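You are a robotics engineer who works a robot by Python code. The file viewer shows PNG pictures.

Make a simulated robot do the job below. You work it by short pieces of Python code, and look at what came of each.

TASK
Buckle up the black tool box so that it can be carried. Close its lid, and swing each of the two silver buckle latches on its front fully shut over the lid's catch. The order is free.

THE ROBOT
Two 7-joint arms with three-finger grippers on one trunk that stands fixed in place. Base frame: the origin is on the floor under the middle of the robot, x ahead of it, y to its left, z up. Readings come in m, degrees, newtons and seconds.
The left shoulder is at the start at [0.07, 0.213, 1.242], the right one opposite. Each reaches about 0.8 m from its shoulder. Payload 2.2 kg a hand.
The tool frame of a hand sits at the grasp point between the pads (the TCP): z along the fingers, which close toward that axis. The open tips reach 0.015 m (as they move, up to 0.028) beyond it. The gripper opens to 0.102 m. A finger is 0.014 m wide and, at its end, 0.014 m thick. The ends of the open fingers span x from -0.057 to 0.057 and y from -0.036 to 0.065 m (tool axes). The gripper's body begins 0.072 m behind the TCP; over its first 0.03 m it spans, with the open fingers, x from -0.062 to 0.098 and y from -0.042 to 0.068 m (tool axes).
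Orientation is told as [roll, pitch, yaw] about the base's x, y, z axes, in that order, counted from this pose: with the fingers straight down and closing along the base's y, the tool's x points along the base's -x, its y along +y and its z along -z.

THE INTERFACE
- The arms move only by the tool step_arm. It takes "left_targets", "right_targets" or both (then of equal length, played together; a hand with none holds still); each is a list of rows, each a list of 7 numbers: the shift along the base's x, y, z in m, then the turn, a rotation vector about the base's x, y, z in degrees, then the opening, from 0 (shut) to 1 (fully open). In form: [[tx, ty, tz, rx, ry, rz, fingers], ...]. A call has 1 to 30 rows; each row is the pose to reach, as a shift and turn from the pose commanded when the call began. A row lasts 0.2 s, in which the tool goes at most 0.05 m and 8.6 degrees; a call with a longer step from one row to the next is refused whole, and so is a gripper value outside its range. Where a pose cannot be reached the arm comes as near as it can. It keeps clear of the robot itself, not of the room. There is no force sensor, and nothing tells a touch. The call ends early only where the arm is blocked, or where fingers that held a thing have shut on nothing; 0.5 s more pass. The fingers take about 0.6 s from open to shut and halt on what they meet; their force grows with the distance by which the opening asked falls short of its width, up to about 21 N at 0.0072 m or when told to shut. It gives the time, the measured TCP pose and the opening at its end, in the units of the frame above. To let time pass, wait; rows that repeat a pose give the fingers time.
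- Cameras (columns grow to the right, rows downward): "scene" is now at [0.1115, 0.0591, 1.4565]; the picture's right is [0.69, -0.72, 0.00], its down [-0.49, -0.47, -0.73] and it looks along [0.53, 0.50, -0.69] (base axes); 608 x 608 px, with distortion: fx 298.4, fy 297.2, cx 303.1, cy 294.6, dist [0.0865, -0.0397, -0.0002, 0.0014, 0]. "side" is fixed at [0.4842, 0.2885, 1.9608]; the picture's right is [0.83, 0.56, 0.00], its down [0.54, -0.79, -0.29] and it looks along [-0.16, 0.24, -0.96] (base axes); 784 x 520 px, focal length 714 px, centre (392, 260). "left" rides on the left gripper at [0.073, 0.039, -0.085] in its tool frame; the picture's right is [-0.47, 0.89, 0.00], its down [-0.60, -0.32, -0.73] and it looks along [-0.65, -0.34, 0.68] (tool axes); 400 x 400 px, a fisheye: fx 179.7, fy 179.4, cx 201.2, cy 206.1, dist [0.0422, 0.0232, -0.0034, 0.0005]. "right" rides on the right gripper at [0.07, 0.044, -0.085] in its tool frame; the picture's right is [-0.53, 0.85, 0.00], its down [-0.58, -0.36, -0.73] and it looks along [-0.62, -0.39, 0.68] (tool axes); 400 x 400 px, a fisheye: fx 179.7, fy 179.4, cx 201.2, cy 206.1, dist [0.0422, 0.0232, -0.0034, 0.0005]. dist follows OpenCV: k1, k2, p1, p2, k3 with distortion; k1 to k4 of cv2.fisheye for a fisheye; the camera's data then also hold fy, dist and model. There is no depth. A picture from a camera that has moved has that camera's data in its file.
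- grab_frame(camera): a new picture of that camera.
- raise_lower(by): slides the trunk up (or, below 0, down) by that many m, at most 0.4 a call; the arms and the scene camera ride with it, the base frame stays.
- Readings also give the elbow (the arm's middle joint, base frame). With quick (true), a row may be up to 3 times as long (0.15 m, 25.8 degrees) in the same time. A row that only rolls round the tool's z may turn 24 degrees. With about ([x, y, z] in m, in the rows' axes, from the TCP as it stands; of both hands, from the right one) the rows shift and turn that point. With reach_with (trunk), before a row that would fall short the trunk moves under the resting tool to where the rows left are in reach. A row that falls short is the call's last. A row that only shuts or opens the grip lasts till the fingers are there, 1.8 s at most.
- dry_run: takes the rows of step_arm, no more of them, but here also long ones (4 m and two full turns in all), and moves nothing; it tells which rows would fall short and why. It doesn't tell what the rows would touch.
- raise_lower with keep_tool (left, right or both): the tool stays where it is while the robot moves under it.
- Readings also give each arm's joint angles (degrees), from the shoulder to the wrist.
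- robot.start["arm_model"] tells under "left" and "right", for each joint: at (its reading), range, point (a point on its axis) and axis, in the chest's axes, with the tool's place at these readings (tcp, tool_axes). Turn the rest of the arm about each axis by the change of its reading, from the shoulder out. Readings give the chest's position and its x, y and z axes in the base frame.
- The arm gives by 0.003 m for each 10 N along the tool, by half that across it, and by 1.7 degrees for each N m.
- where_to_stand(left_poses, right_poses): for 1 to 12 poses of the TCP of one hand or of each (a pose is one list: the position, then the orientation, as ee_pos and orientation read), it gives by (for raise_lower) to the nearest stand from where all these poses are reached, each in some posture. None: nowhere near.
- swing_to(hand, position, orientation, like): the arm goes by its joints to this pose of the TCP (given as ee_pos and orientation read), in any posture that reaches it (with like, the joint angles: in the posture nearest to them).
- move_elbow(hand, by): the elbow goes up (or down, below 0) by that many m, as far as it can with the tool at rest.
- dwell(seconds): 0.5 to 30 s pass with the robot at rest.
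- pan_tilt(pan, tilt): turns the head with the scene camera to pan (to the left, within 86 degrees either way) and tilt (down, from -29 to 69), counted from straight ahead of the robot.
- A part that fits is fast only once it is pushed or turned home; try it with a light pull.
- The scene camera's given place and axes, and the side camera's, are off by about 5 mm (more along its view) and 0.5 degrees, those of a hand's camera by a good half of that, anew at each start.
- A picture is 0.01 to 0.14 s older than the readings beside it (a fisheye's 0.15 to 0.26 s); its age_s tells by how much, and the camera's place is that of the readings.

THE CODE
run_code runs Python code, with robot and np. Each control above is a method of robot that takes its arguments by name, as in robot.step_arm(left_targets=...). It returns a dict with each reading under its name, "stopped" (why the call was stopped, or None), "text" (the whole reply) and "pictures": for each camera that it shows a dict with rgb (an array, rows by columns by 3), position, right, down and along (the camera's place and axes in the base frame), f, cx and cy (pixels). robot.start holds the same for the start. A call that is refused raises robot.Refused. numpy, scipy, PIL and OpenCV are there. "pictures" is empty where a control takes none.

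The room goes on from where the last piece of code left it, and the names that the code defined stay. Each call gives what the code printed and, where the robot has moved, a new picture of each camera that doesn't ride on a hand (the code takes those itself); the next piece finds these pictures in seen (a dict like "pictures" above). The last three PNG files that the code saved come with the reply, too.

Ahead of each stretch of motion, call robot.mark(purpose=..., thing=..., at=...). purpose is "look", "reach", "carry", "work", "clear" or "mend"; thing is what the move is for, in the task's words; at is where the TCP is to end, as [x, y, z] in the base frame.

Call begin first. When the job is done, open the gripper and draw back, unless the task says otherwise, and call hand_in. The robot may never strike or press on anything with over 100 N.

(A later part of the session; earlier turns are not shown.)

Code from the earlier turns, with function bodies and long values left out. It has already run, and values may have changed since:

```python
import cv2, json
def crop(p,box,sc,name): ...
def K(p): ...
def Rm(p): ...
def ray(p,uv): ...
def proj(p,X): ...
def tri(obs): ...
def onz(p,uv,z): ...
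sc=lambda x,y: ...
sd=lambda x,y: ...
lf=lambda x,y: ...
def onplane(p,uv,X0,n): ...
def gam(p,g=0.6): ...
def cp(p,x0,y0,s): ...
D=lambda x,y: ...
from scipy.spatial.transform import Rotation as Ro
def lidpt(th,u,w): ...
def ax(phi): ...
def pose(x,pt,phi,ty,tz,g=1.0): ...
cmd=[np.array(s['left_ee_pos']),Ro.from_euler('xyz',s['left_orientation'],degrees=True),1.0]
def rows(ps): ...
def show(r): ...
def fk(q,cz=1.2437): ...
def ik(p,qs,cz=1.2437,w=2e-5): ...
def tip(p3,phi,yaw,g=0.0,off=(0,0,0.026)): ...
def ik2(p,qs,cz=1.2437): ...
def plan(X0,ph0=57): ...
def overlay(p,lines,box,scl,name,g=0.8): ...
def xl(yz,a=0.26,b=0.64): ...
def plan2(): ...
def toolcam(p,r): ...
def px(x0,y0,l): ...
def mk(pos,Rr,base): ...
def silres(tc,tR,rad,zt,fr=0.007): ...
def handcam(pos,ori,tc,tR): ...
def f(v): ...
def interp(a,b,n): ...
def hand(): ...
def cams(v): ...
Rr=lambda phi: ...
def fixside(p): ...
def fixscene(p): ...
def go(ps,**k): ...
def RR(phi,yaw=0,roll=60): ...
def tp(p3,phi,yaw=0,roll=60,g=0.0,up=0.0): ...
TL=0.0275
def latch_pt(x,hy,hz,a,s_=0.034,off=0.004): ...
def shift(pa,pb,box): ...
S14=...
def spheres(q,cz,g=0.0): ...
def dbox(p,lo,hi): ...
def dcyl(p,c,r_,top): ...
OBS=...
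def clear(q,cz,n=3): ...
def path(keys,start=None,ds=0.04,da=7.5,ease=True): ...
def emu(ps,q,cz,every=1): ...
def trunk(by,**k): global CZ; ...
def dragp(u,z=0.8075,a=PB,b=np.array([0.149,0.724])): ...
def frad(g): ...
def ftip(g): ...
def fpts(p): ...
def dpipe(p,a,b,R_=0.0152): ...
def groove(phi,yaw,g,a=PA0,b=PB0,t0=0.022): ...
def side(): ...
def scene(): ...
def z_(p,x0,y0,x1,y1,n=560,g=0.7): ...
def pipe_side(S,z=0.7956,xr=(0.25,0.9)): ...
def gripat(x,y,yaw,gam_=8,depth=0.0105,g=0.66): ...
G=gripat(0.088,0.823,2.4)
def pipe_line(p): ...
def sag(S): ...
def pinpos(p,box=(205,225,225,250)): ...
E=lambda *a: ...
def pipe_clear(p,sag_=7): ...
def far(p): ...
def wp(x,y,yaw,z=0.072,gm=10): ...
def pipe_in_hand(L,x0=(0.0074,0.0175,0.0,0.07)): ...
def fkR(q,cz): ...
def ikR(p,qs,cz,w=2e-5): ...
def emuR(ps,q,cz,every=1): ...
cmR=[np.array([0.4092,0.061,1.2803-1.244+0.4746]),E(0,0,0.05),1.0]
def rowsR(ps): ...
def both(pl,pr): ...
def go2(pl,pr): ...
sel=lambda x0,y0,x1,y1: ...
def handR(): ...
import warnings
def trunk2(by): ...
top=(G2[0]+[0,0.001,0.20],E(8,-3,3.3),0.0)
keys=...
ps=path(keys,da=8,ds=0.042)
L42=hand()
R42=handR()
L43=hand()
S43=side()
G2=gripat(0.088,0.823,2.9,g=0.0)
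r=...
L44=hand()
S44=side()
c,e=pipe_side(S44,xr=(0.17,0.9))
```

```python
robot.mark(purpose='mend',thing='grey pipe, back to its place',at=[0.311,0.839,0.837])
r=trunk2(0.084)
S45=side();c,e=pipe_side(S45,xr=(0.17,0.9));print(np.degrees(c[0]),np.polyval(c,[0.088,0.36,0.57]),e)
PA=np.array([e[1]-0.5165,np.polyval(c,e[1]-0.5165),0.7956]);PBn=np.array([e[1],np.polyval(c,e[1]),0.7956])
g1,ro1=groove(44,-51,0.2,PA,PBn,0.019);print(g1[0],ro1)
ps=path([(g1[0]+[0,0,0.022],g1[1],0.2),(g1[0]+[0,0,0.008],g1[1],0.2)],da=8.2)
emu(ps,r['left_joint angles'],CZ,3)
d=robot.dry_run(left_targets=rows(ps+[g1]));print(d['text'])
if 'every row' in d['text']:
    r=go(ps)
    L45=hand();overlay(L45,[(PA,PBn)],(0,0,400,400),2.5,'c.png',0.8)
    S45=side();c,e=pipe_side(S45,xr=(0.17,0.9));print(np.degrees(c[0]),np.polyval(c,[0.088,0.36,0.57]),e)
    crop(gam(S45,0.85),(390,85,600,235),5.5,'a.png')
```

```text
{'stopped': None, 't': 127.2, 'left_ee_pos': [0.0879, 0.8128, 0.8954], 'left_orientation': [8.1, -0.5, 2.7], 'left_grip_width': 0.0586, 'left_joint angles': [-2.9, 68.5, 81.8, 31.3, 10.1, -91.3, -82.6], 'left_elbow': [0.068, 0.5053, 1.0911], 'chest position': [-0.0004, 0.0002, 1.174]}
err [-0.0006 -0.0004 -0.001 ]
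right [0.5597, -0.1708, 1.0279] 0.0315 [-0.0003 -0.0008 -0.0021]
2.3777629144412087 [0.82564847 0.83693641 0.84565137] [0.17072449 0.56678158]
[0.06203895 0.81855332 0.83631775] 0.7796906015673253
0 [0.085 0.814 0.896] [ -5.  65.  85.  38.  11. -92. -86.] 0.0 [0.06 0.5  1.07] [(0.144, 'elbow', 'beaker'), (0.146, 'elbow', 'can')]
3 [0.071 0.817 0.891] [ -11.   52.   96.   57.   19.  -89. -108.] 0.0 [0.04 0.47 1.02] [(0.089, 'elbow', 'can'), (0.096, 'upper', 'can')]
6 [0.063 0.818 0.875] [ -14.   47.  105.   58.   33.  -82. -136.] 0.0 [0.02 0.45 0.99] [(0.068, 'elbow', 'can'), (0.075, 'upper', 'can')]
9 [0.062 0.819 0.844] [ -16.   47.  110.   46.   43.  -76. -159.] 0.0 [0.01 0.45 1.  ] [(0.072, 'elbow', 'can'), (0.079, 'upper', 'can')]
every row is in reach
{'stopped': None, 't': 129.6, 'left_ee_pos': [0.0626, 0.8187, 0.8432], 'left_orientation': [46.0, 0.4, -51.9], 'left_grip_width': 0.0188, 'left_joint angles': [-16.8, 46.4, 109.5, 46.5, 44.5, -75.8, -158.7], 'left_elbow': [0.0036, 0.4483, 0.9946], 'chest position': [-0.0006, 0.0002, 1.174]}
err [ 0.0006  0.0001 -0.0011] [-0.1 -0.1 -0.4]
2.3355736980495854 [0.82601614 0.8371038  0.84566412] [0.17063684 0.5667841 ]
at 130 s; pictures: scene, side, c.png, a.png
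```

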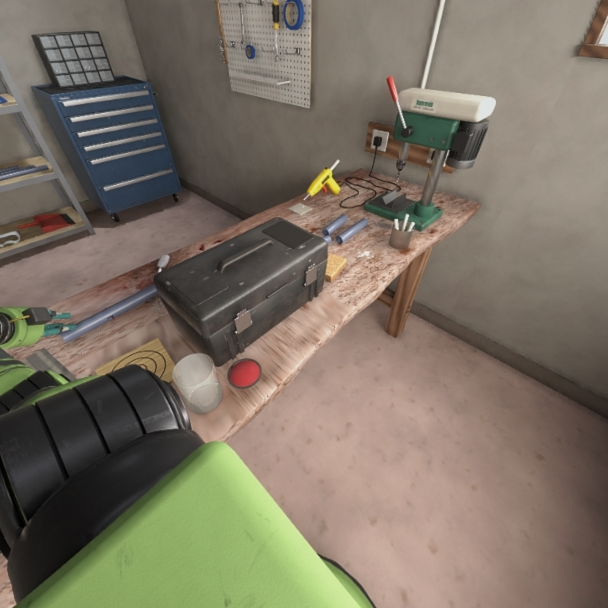

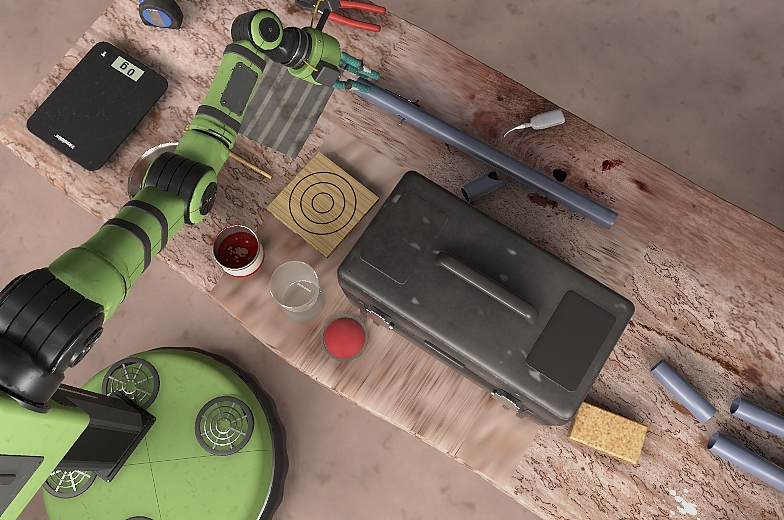

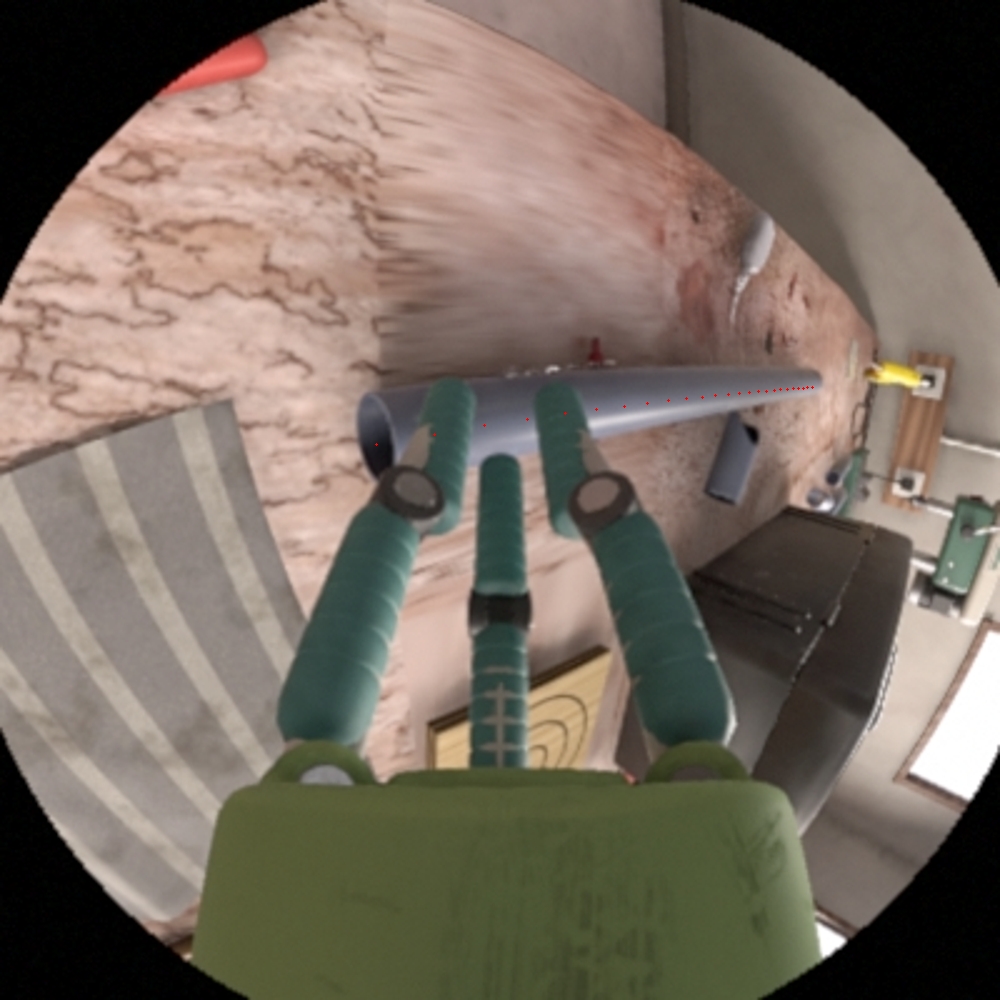

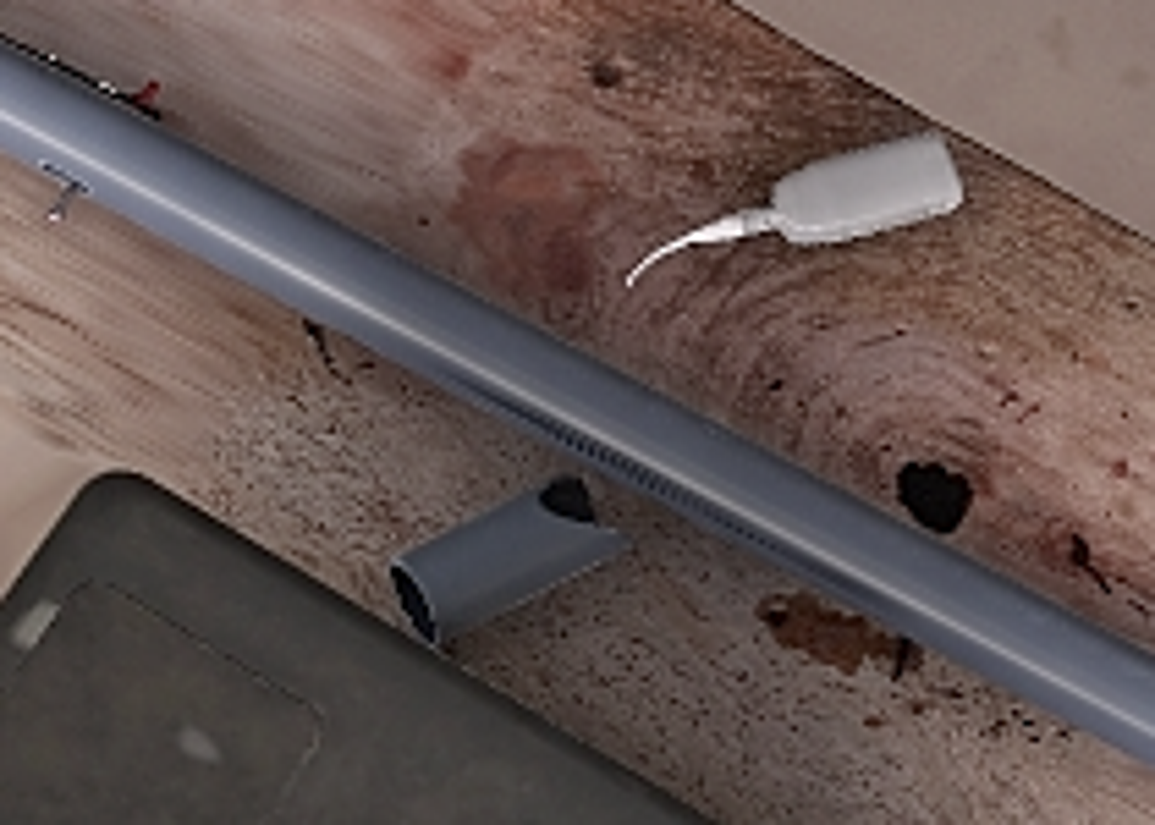

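```python
import inspect, time
print(cmd, cmR, CZ)
s=side()
from PIL import Image
Image.fromarray(s['rgb']).save('s.png')
crop(s,(200,0,700,330),3,'c.png')
crop(S14,(200,0,700,330),3,'c0.png')
```

```text
[array([0.06203895, 0.81855332, 0.84431775]), Rotation.from_matrix(array([[ 0.62191597,  0.5483646 , -0.55903202],
                            [-0.78302281,  0.42654699, -0.4526952 ],
                            [-0.00978859,  0.7192732 ,  0.69465837]])), 0.2] [array([ 0.56, -0.17,  1.03]), Rotation.from_matrix(array([[ 0.,  1.,  0.],
                            [-0.,  0., -1.],
                            [-1.,  0.,  0.]])), 0.0] 1.174
at 130 s; pictures: s.png, c.png, c0.png
```

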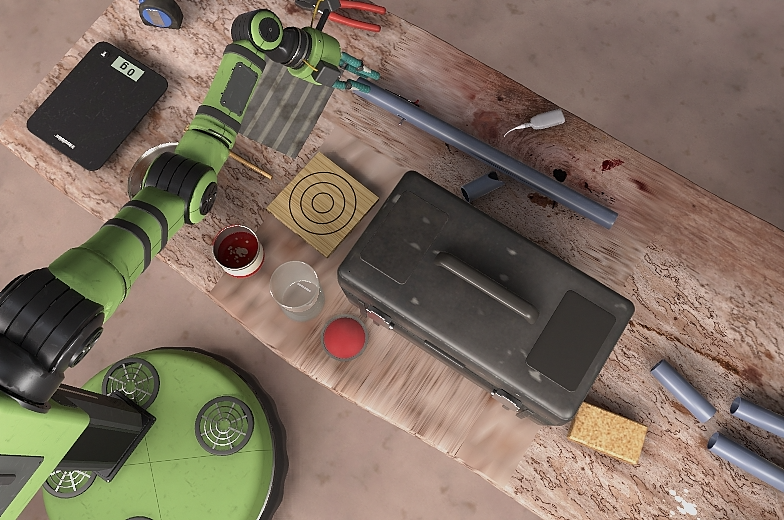

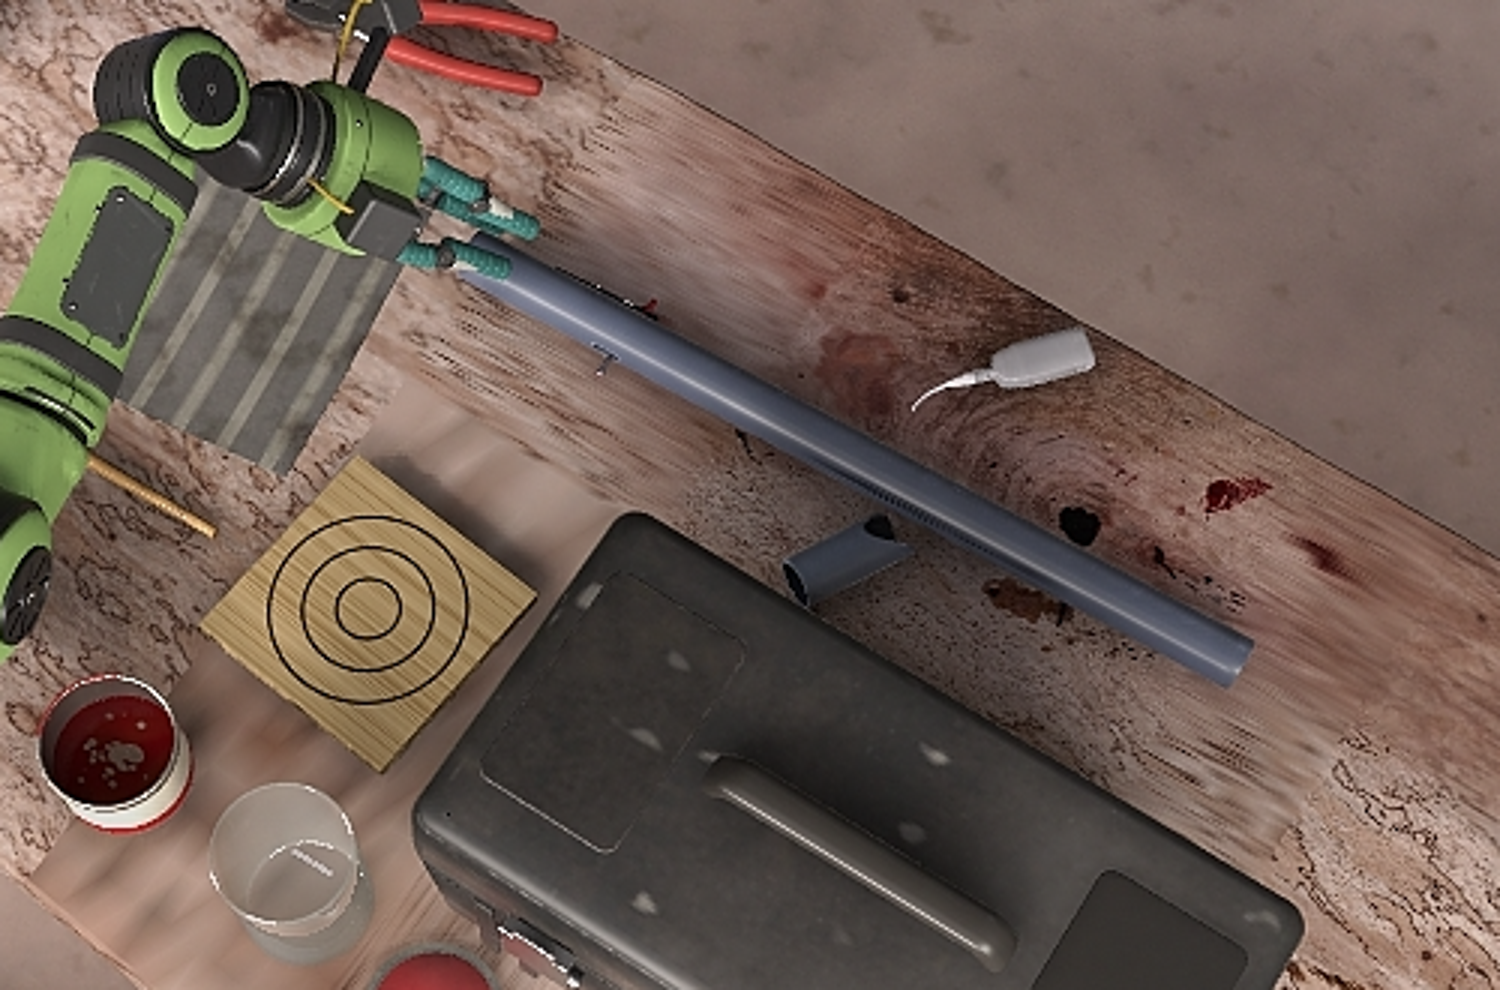

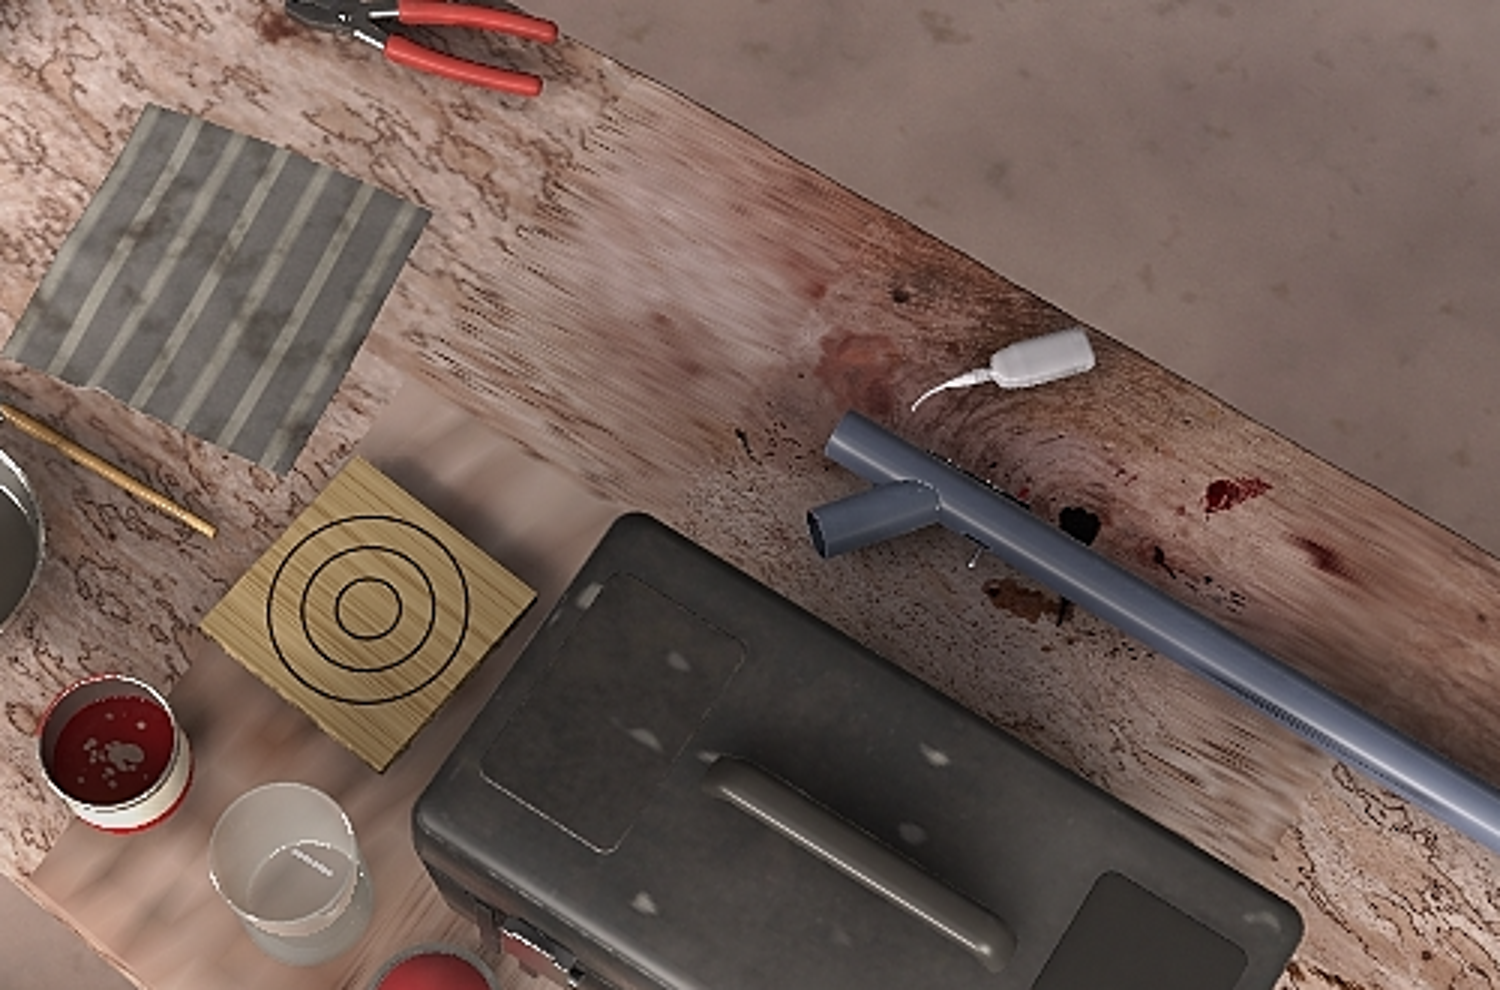

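```python
print(g1, ro1)
p0=(g1[0]+[0,-0.001,-0.0005],g1[1],0.2)
p1=(p0[0]+[0.12,0.022,0],g1[1],0.2)
robot.mark(purpose='mend',thing='long grey pipe, slide it back to its place',at=[0.311,0.839,0.836])
r=go(interp(tuple(cmd),p0,[0.7,1.0]))
if 0.0008<r['err'][2]<0.006:
    r=go(interp(p0,p1,[0.08,0.24,0.42,0.6,0.78,0.93,1.0]))
s=side();print(pipe_side(s,xr=(0.2,0.72)))
crop(s,(300,30,760,330),3,'c.png')
h=hand();Image.fromarray(gam(h,0.8)).resize((800,800)).save('h.png')
```

```text
(array([0.06203895, 0.81855332, 0.83631775]), Rotation.from_matrix(array([[ 0.62191597,  0.5483646 , -0.55903202],
                            [-0.78302281,  0.42654699, -0.4526952 ],
                            [-0.00978859,  0.7192732 ,  0.69465837]])), 0.2) 0.7796906015673253
{'stopped': None, 't': 130.4, 'left_ee_pos': [0.0628, 0.8193, 0.8379], 'left_orientation': [46.2, 0.5, -51.7], 'left_grip_width': 0.0184, 'left_joint angles': [-16.7, 46.4, 109.4, 45.1, 44.7, -74.5, -159.7], 'left_elbow': [0.0088, 0.4491, 0.9985], 'chest position': [0.0005, -0.0005, 1.1733]}
err [0.0008 0.0017 0.0021] [ 0.1 -0.2 -0.2]
{'stopped': None, 't': 132.3, 'left_ee_pos': [0.1802, 0.8399, 0.8373], 'left_orientation': [46.0, 0.7, -51.7], 'left_grip_width': 0.0184, 'left_joint angles': [-1.6, 50.5, 91.0, 41.7, 39.4, -65.3, -150.5], 'left_elbow': [0.0655, 0.4632, 1.007], 'chest position': [0.0002, -0.0002, 1.1732]}
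err [-0.0018  0.0003  0.0015] [ 0.1  0.1 -0.2]
(array([0.04667502, 0.83684296]), array([0.20078567, 0.68522358]))
at 132 s; pictures: scene, side, c.png, h.png
```

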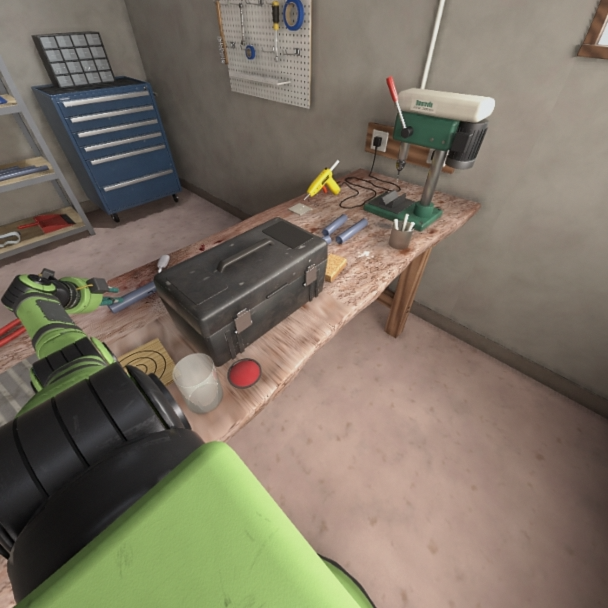

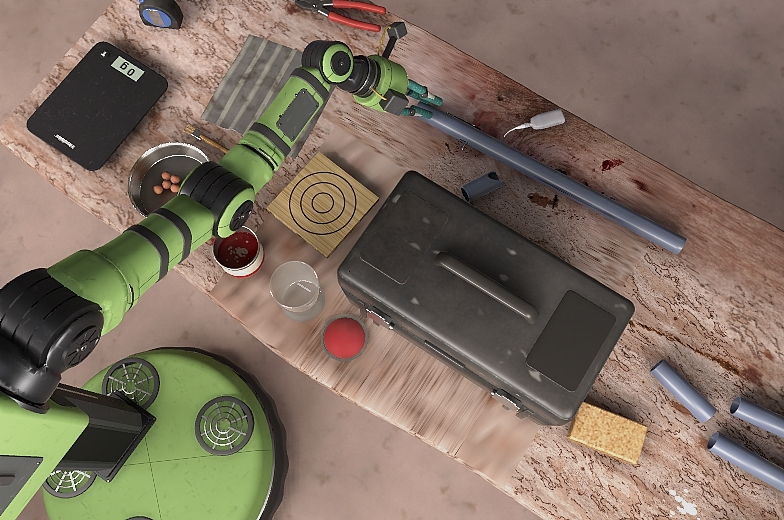

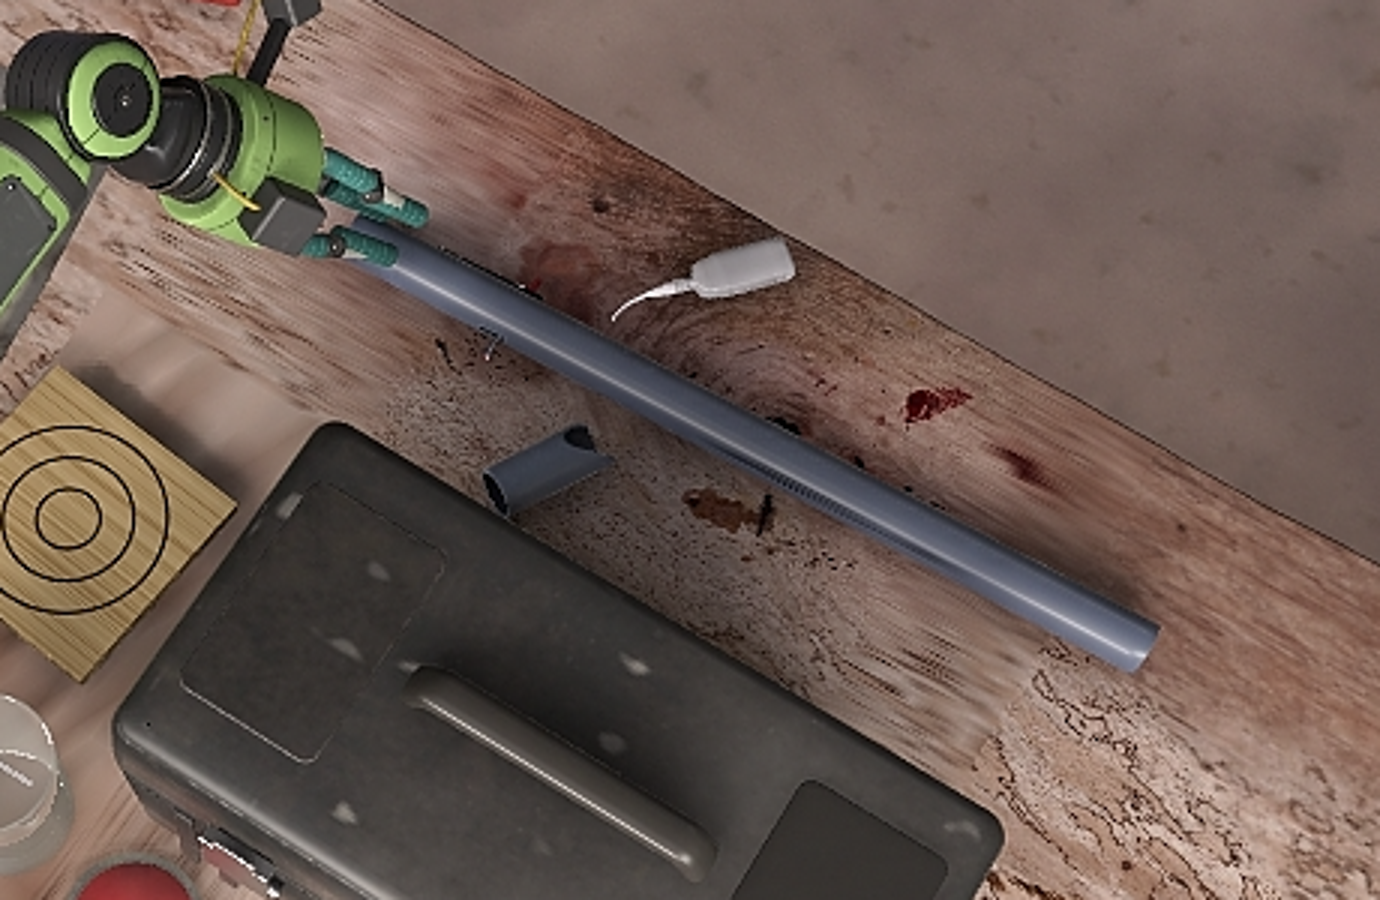

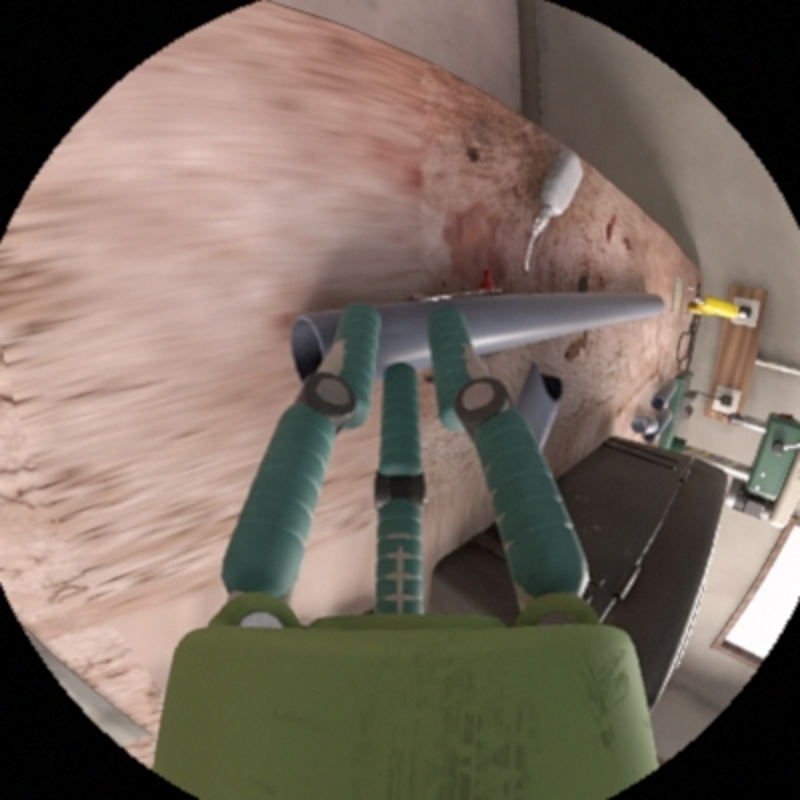

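```python
c0=tuple(cmd)
piv=np.array([0.19,0.8457,0.81])-c0[0]
def pp(dx,dy,a,dz=0):
    Rz=Ro.from_euler('z',a,degrees=True)
    return (c0[0]+piv-Rz.apply(piv)+[dx,dy,dz],Rz*c0[1],0.2)
ps=[pp(0.010,0,0),pp(0.03,0,0),pp(0.052,0.0005,0),pp(0.070,0.004,0),pp(0.090,0.004,-0.3),pp(0.110,0.002,-1.6),pp(0.125,0.0005,-2.9),pp(0.1315,0.0,-3.4)]
q=robot.grab_frame(camera='side').get('left_joint angles',[-1.6,50.5,91,41.7,39.4,-65.3,-150.5])
emu(ps,q,CZ,2)
print(robot.dry_run(left_targets=rows(ps))['text'][:400])
```

```text
0 [0.192 0.84  0.836] [  -0.   51.   89.   41.   39.  -64. -150.] 0.0 [0.07 0.46 1.  ] [(0.076, 'body', 'bench'), (0.076, 'box2', 'box')]
2 [0.234 0.84  0.836] [   6.   51.   83.   39.   36.  -61. -147.] 0.0 [0.09 0.47 1.01] [(0.054, 'box2', 'box'), (0.069, 'elbow', 'beaker')]
4 [0.272 0.844 0.836] [  13.   54.   77.   32.   34.  -56. -146.] 0.0 [0.11 0.47 1.03] [(0.052, 'box2', 'box'), (0.061, 'body', 'box')]
6 [0.307 0.84  0.836] [  22.   58.   71.   21.   33.  -52. -150.] 0.0 [0.13 0.48 1.05] [(0.04, 'wrist', 'box'), (0.042, 'fore', 'box')]
7 [0.313 0.84  0.836] [  25.   61.   70.   15.   33.  -50. -153.] 0.0 [0.13 0.49 1.07] [(0.036, 'wrist', 'box'), (0.038, 'fore', 'box')]
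every row is in reach
at 132 s; pictures: scene, side
```

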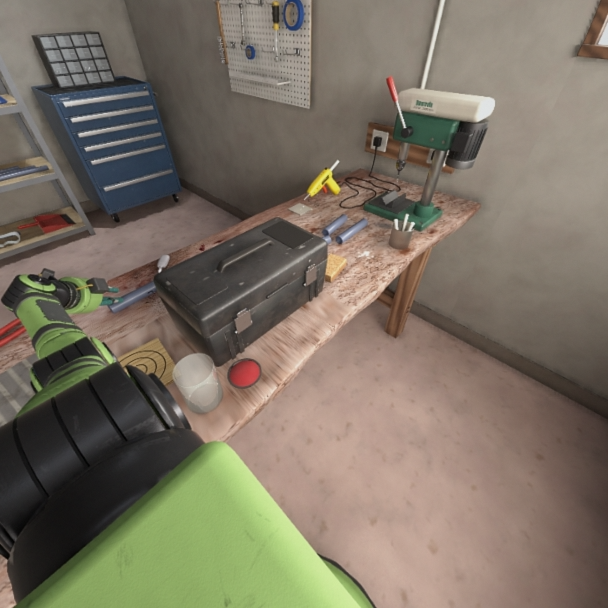

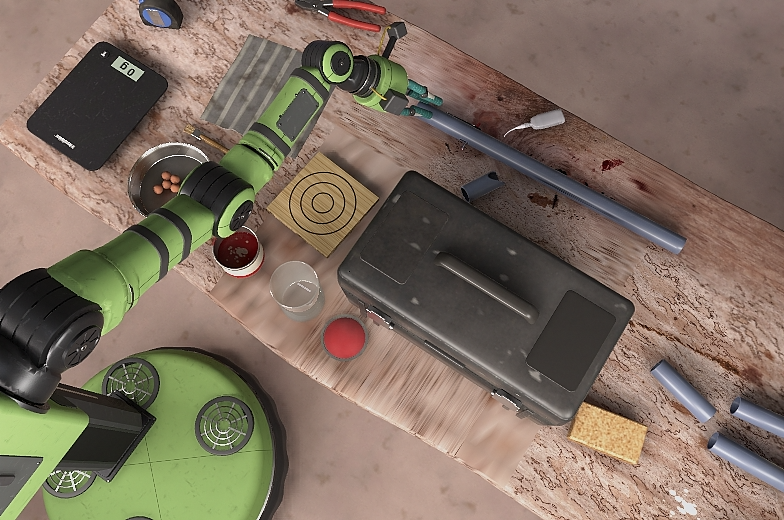

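```python
robot.mark(purpose='mend',thing='long grey pipe, slide it back to its place',at=[float(v) for v in ps[-1][0]])
r=go(ps)
s=side();print(pipe_side(s,xr=(0.33,0.9)),pipe_side(S14,xr=(0.33,0.9)))
crop(s,(390,60,784,300),3.5,'c.png');crop(S14,(390,60,784,300),3.5,'c0.png')
h=hand();Image.fromarray(gam(h,0.8)).resize((1000,1000),Image.BICUBIC).save('h.png')
```

```text
{'stopped': None, 't': 134.5, 'left_ee_pos': [0.3112, 0.8402, 0.838], 'left_orientation': [46.4, 0.5, -55.2], 'left_grip_width': 0.0184, 'left_joint angles': [28.2, 62.3, 76.5, 11.5, 25.8, -48.7, -155.8], 'left_elbow': [0.1298, 0.4911, 1.079], 'chest position': [-0.0, -0.0004, 1.1732]}
err [-0.002   0.0002  0.0022] [ 0.2 -0.4 -0.3]
(array([0.06283954, 0.82607785]), array([0.41099154, 0.81571643])) (array([-0.00659579,  0.84705536]), array([0.4109202 , 0.81714981]))
at 134 s; pictures: scene, side, c.png, c0.png, h.png
```

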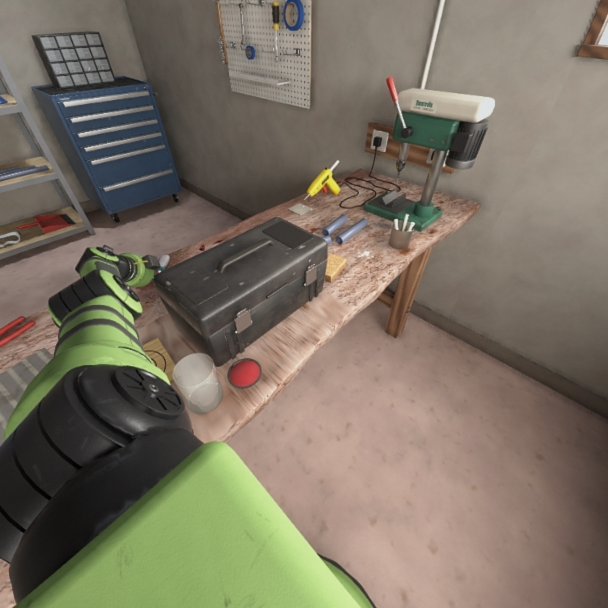

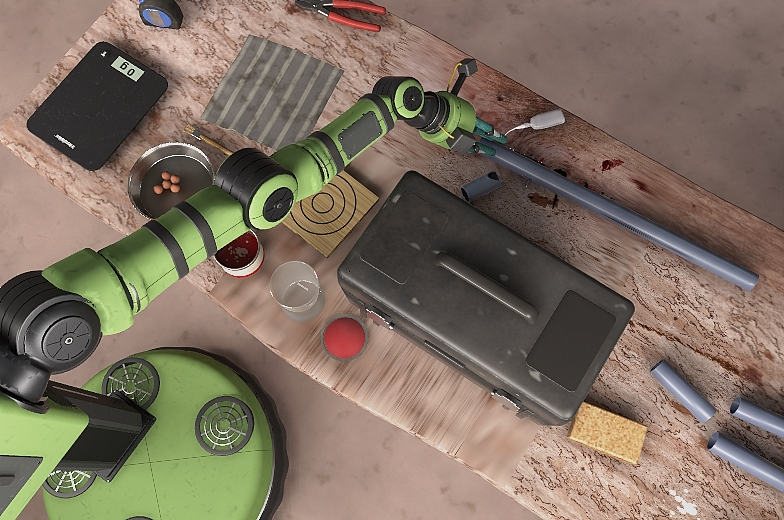

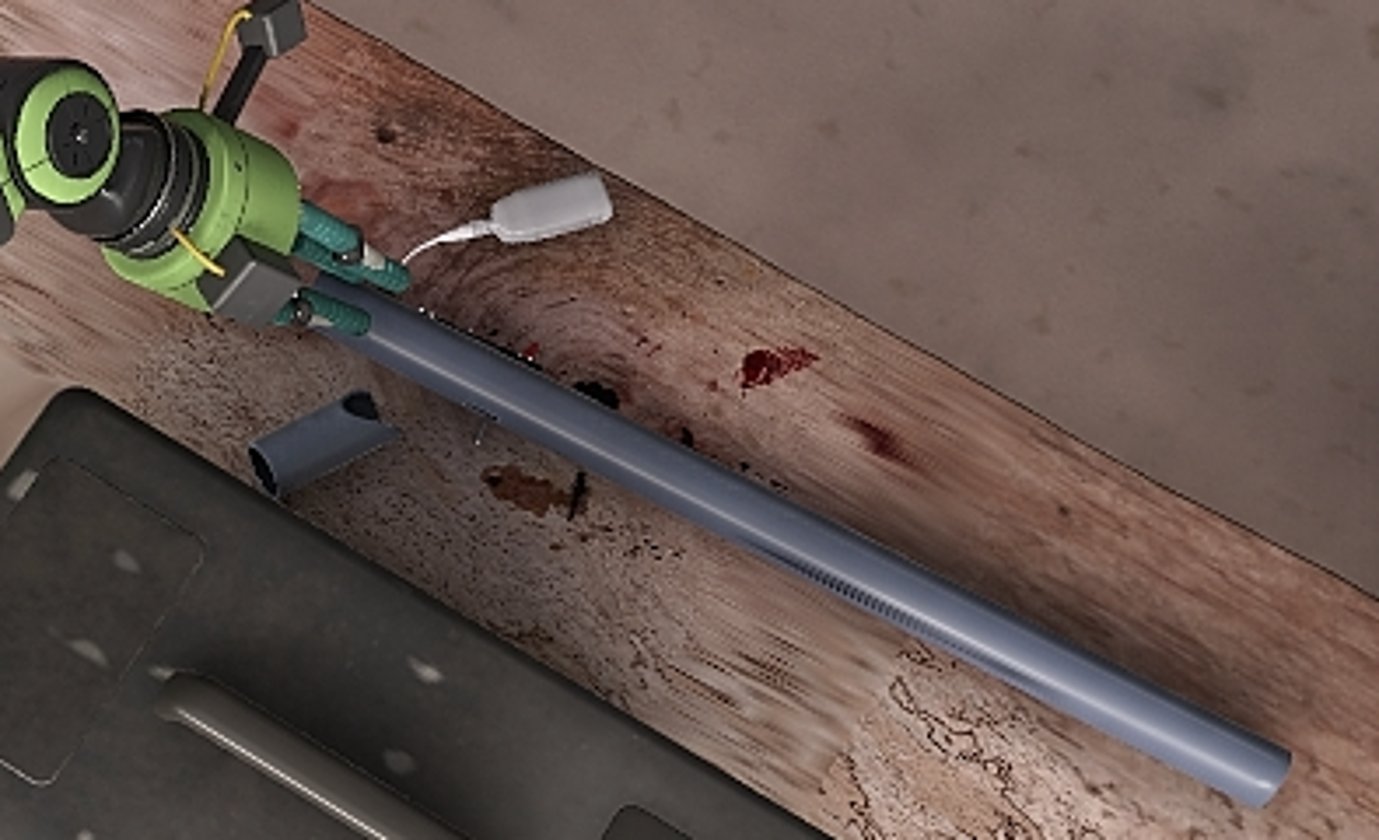

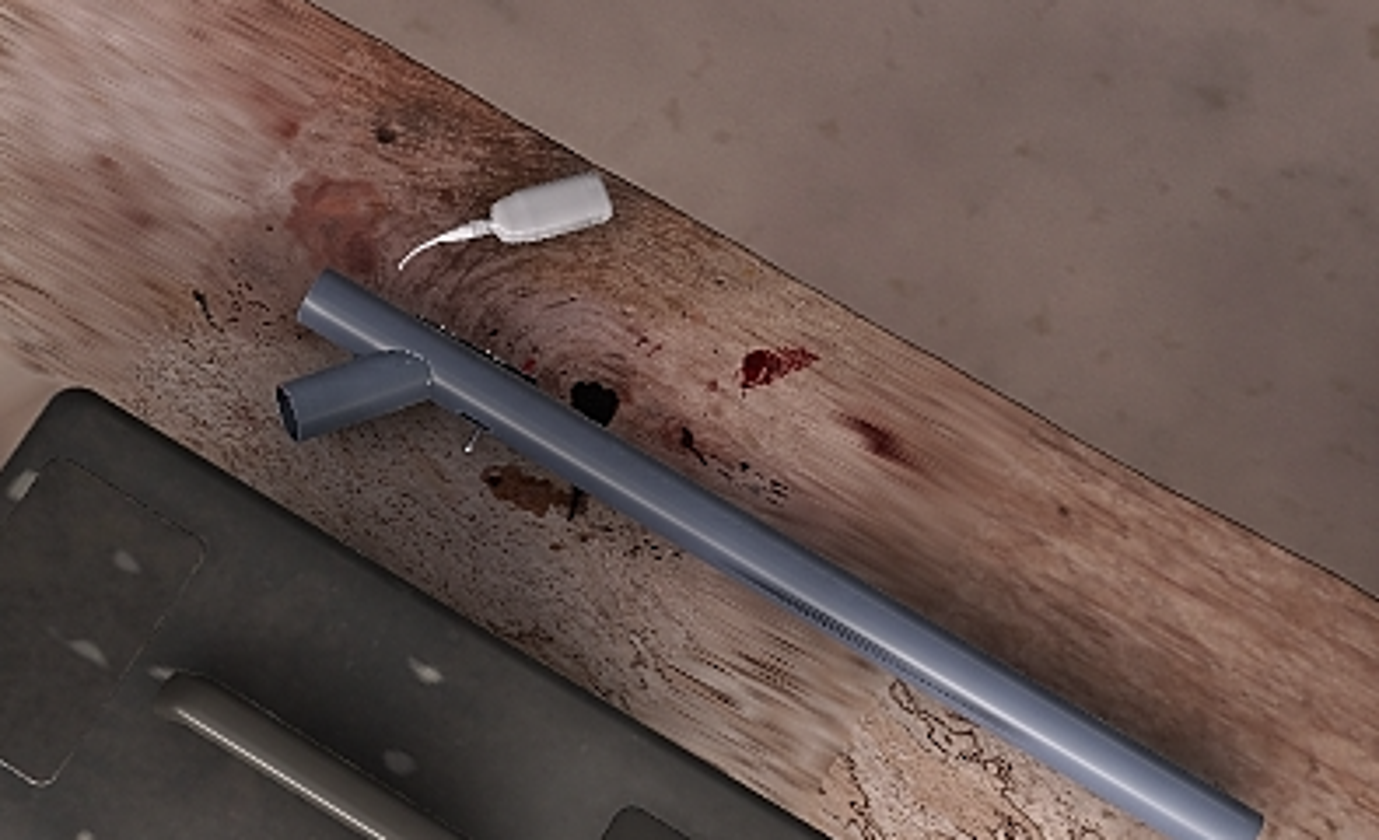

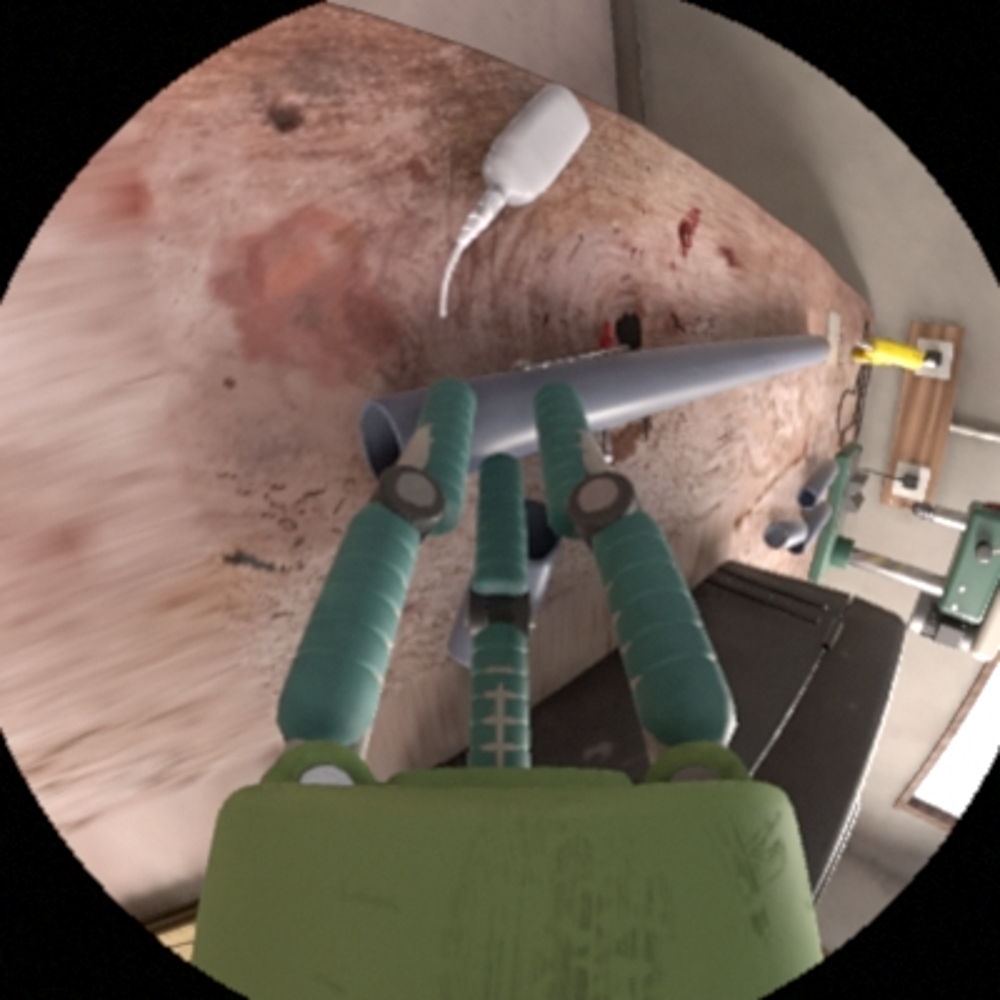

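```python
print(TL, OBS.keys())
def offc(S,az,al,r=0.0152,L=0.0627):
    u=np.array([np.cos(np.radians(az)),np.sin(np.radians(az)),0]);n=np.array([-u[1],u[0],0]);up=np.array([0,0,1.])
    ps_=np.radians(np.arange(0,360,6));t=(L-r*np.abs(np.sin(ps_))-r*np.sin(ps_)*0.607)/0.794
    a=ps_-np.radians(al);o=r*(np.cos(a)[:,None]*up+np.sin(a)[:,None]*n)
    return np.r_[S+o,S+o+t[:,None]*u]
def ov(p,X,box,scl,g=0.7):
    im=np.array(Image.fromarray(gam(p,g)).crop(box).resize((int((box[2]-box[0])*scl),int((box[3]-box[1])*scl)),Image.BICUBIC))
    if X is not None:
        for v in (proj(p,X)-box[:2]+.5)*scl-.5: cv2.circle(im,(int(round(v[0])),int(round(v[1]))),1,(255,0,0),-1)
    return im
bx=(455,150,525,210)
S0=np.array([0.323,0.783,0.7956]);S1=np.array([0.325,0.748,0.7956])
A=np.hstack([ov(S14,None,bx,8),ov(S14,offc(S0,52.6,0),bx,8),ov(s,None,bx,8)])
B=np.hstack([ov(s,offc(S1,60,al),bx,8) for al in (45,65,85)])
Image.fromarray(np.vstack([A,B])).save('c.png')
```

```text
0.0275 dict_keys(['box', 'handle', 'bench', 'beaker', 'can', 'bowl', 'floor'])
at 134 s; pictures: c.png
```

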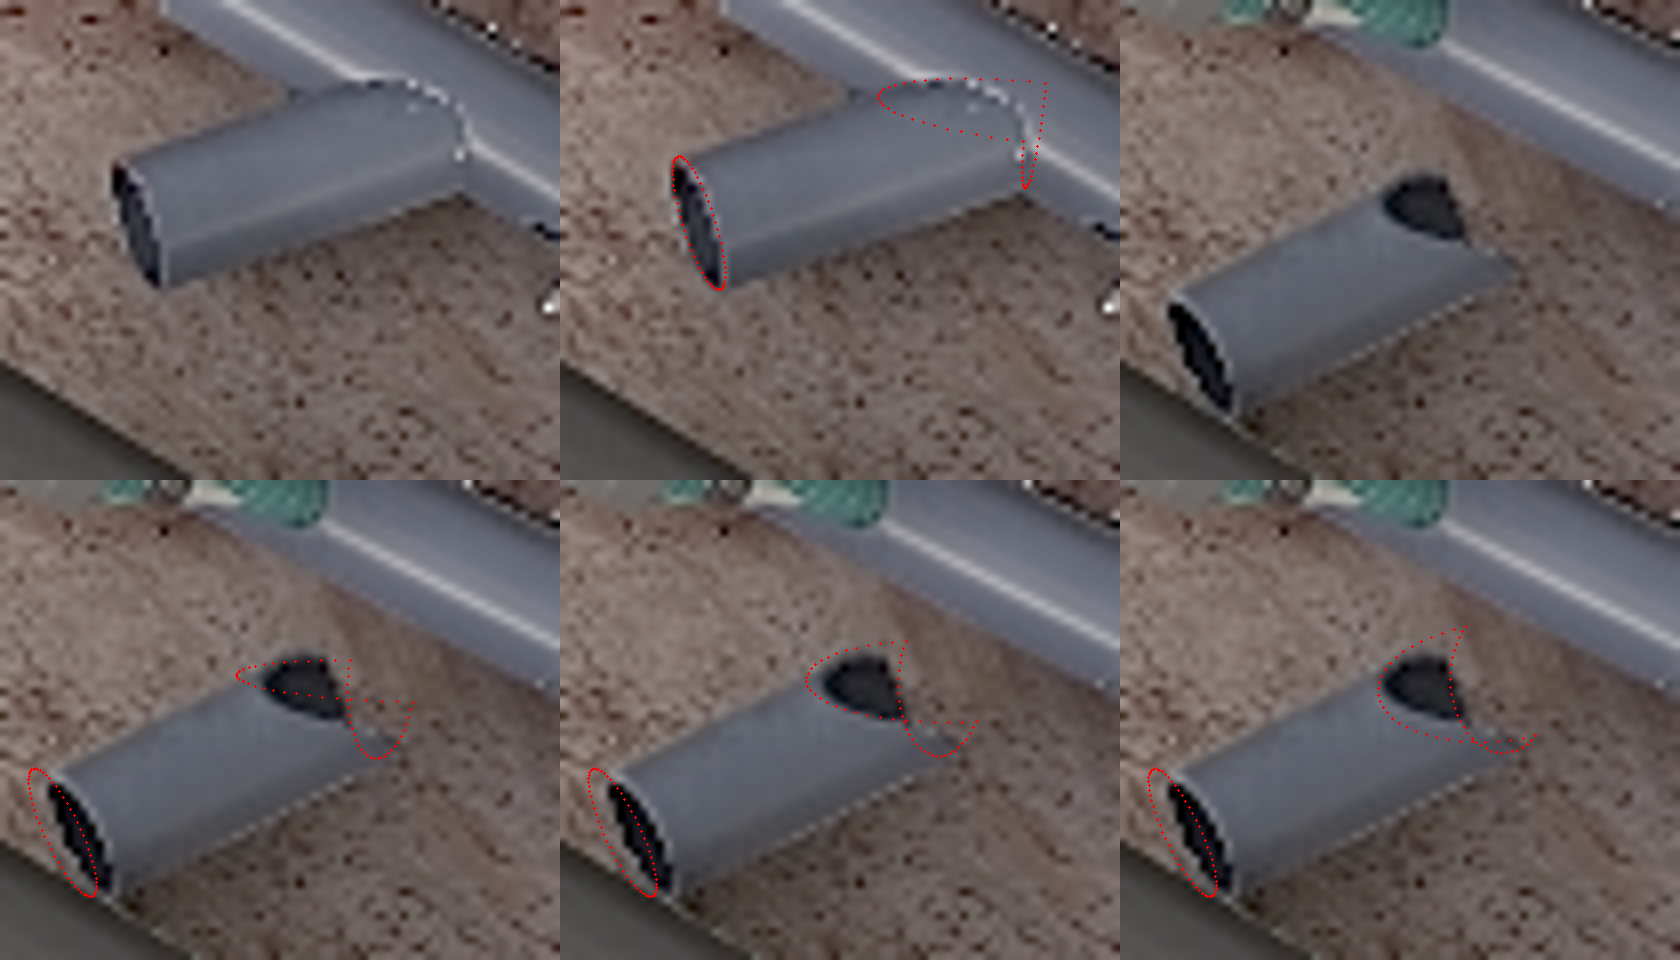

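```python
S1=np.array([0.3277,0.7503,0.7956])
A=np.hstack([ov(s,offc(S1,az,al),bx,8) for az,al in ((60,60),(60,68),(60,76))])
hb=(165,180,245,280)
B=np.hstack([ov(h,X,hb,7) for X in (None,offc(S1,60,60),offc(S1,60,76))])
Image.fromarray(np.vstack([A,B])).save('c.png')
qn=np.array(r['left_joint angles'])
res=[]
for cz in (1.174,1.20):
  for phi in (44,50,56,62):
    for yaw in (-55,-65,-75,-85):
      for ro in (-60,60):
        q=qn;o=[];ok=True
        for tip in ((0.336,0.805,0.81),(0.349,0.768,0.8076)):
            q,e=ik(tp(tip,phi,yaw,ro,0.2,up=-0.022),q,cz)
            if e>5e-4: ok=False;break
            o.append((clear(q,cz,1)[0],q.round()))
        if ok: res.append((min(o[0][0][0],o[1][0][0]),cz,phi,yaw,ro,o))
res.sort(key=lambda x:-x[0])
for x in res[:14]:print(x)
```

```text
at 134 s; pictures: c.png
```

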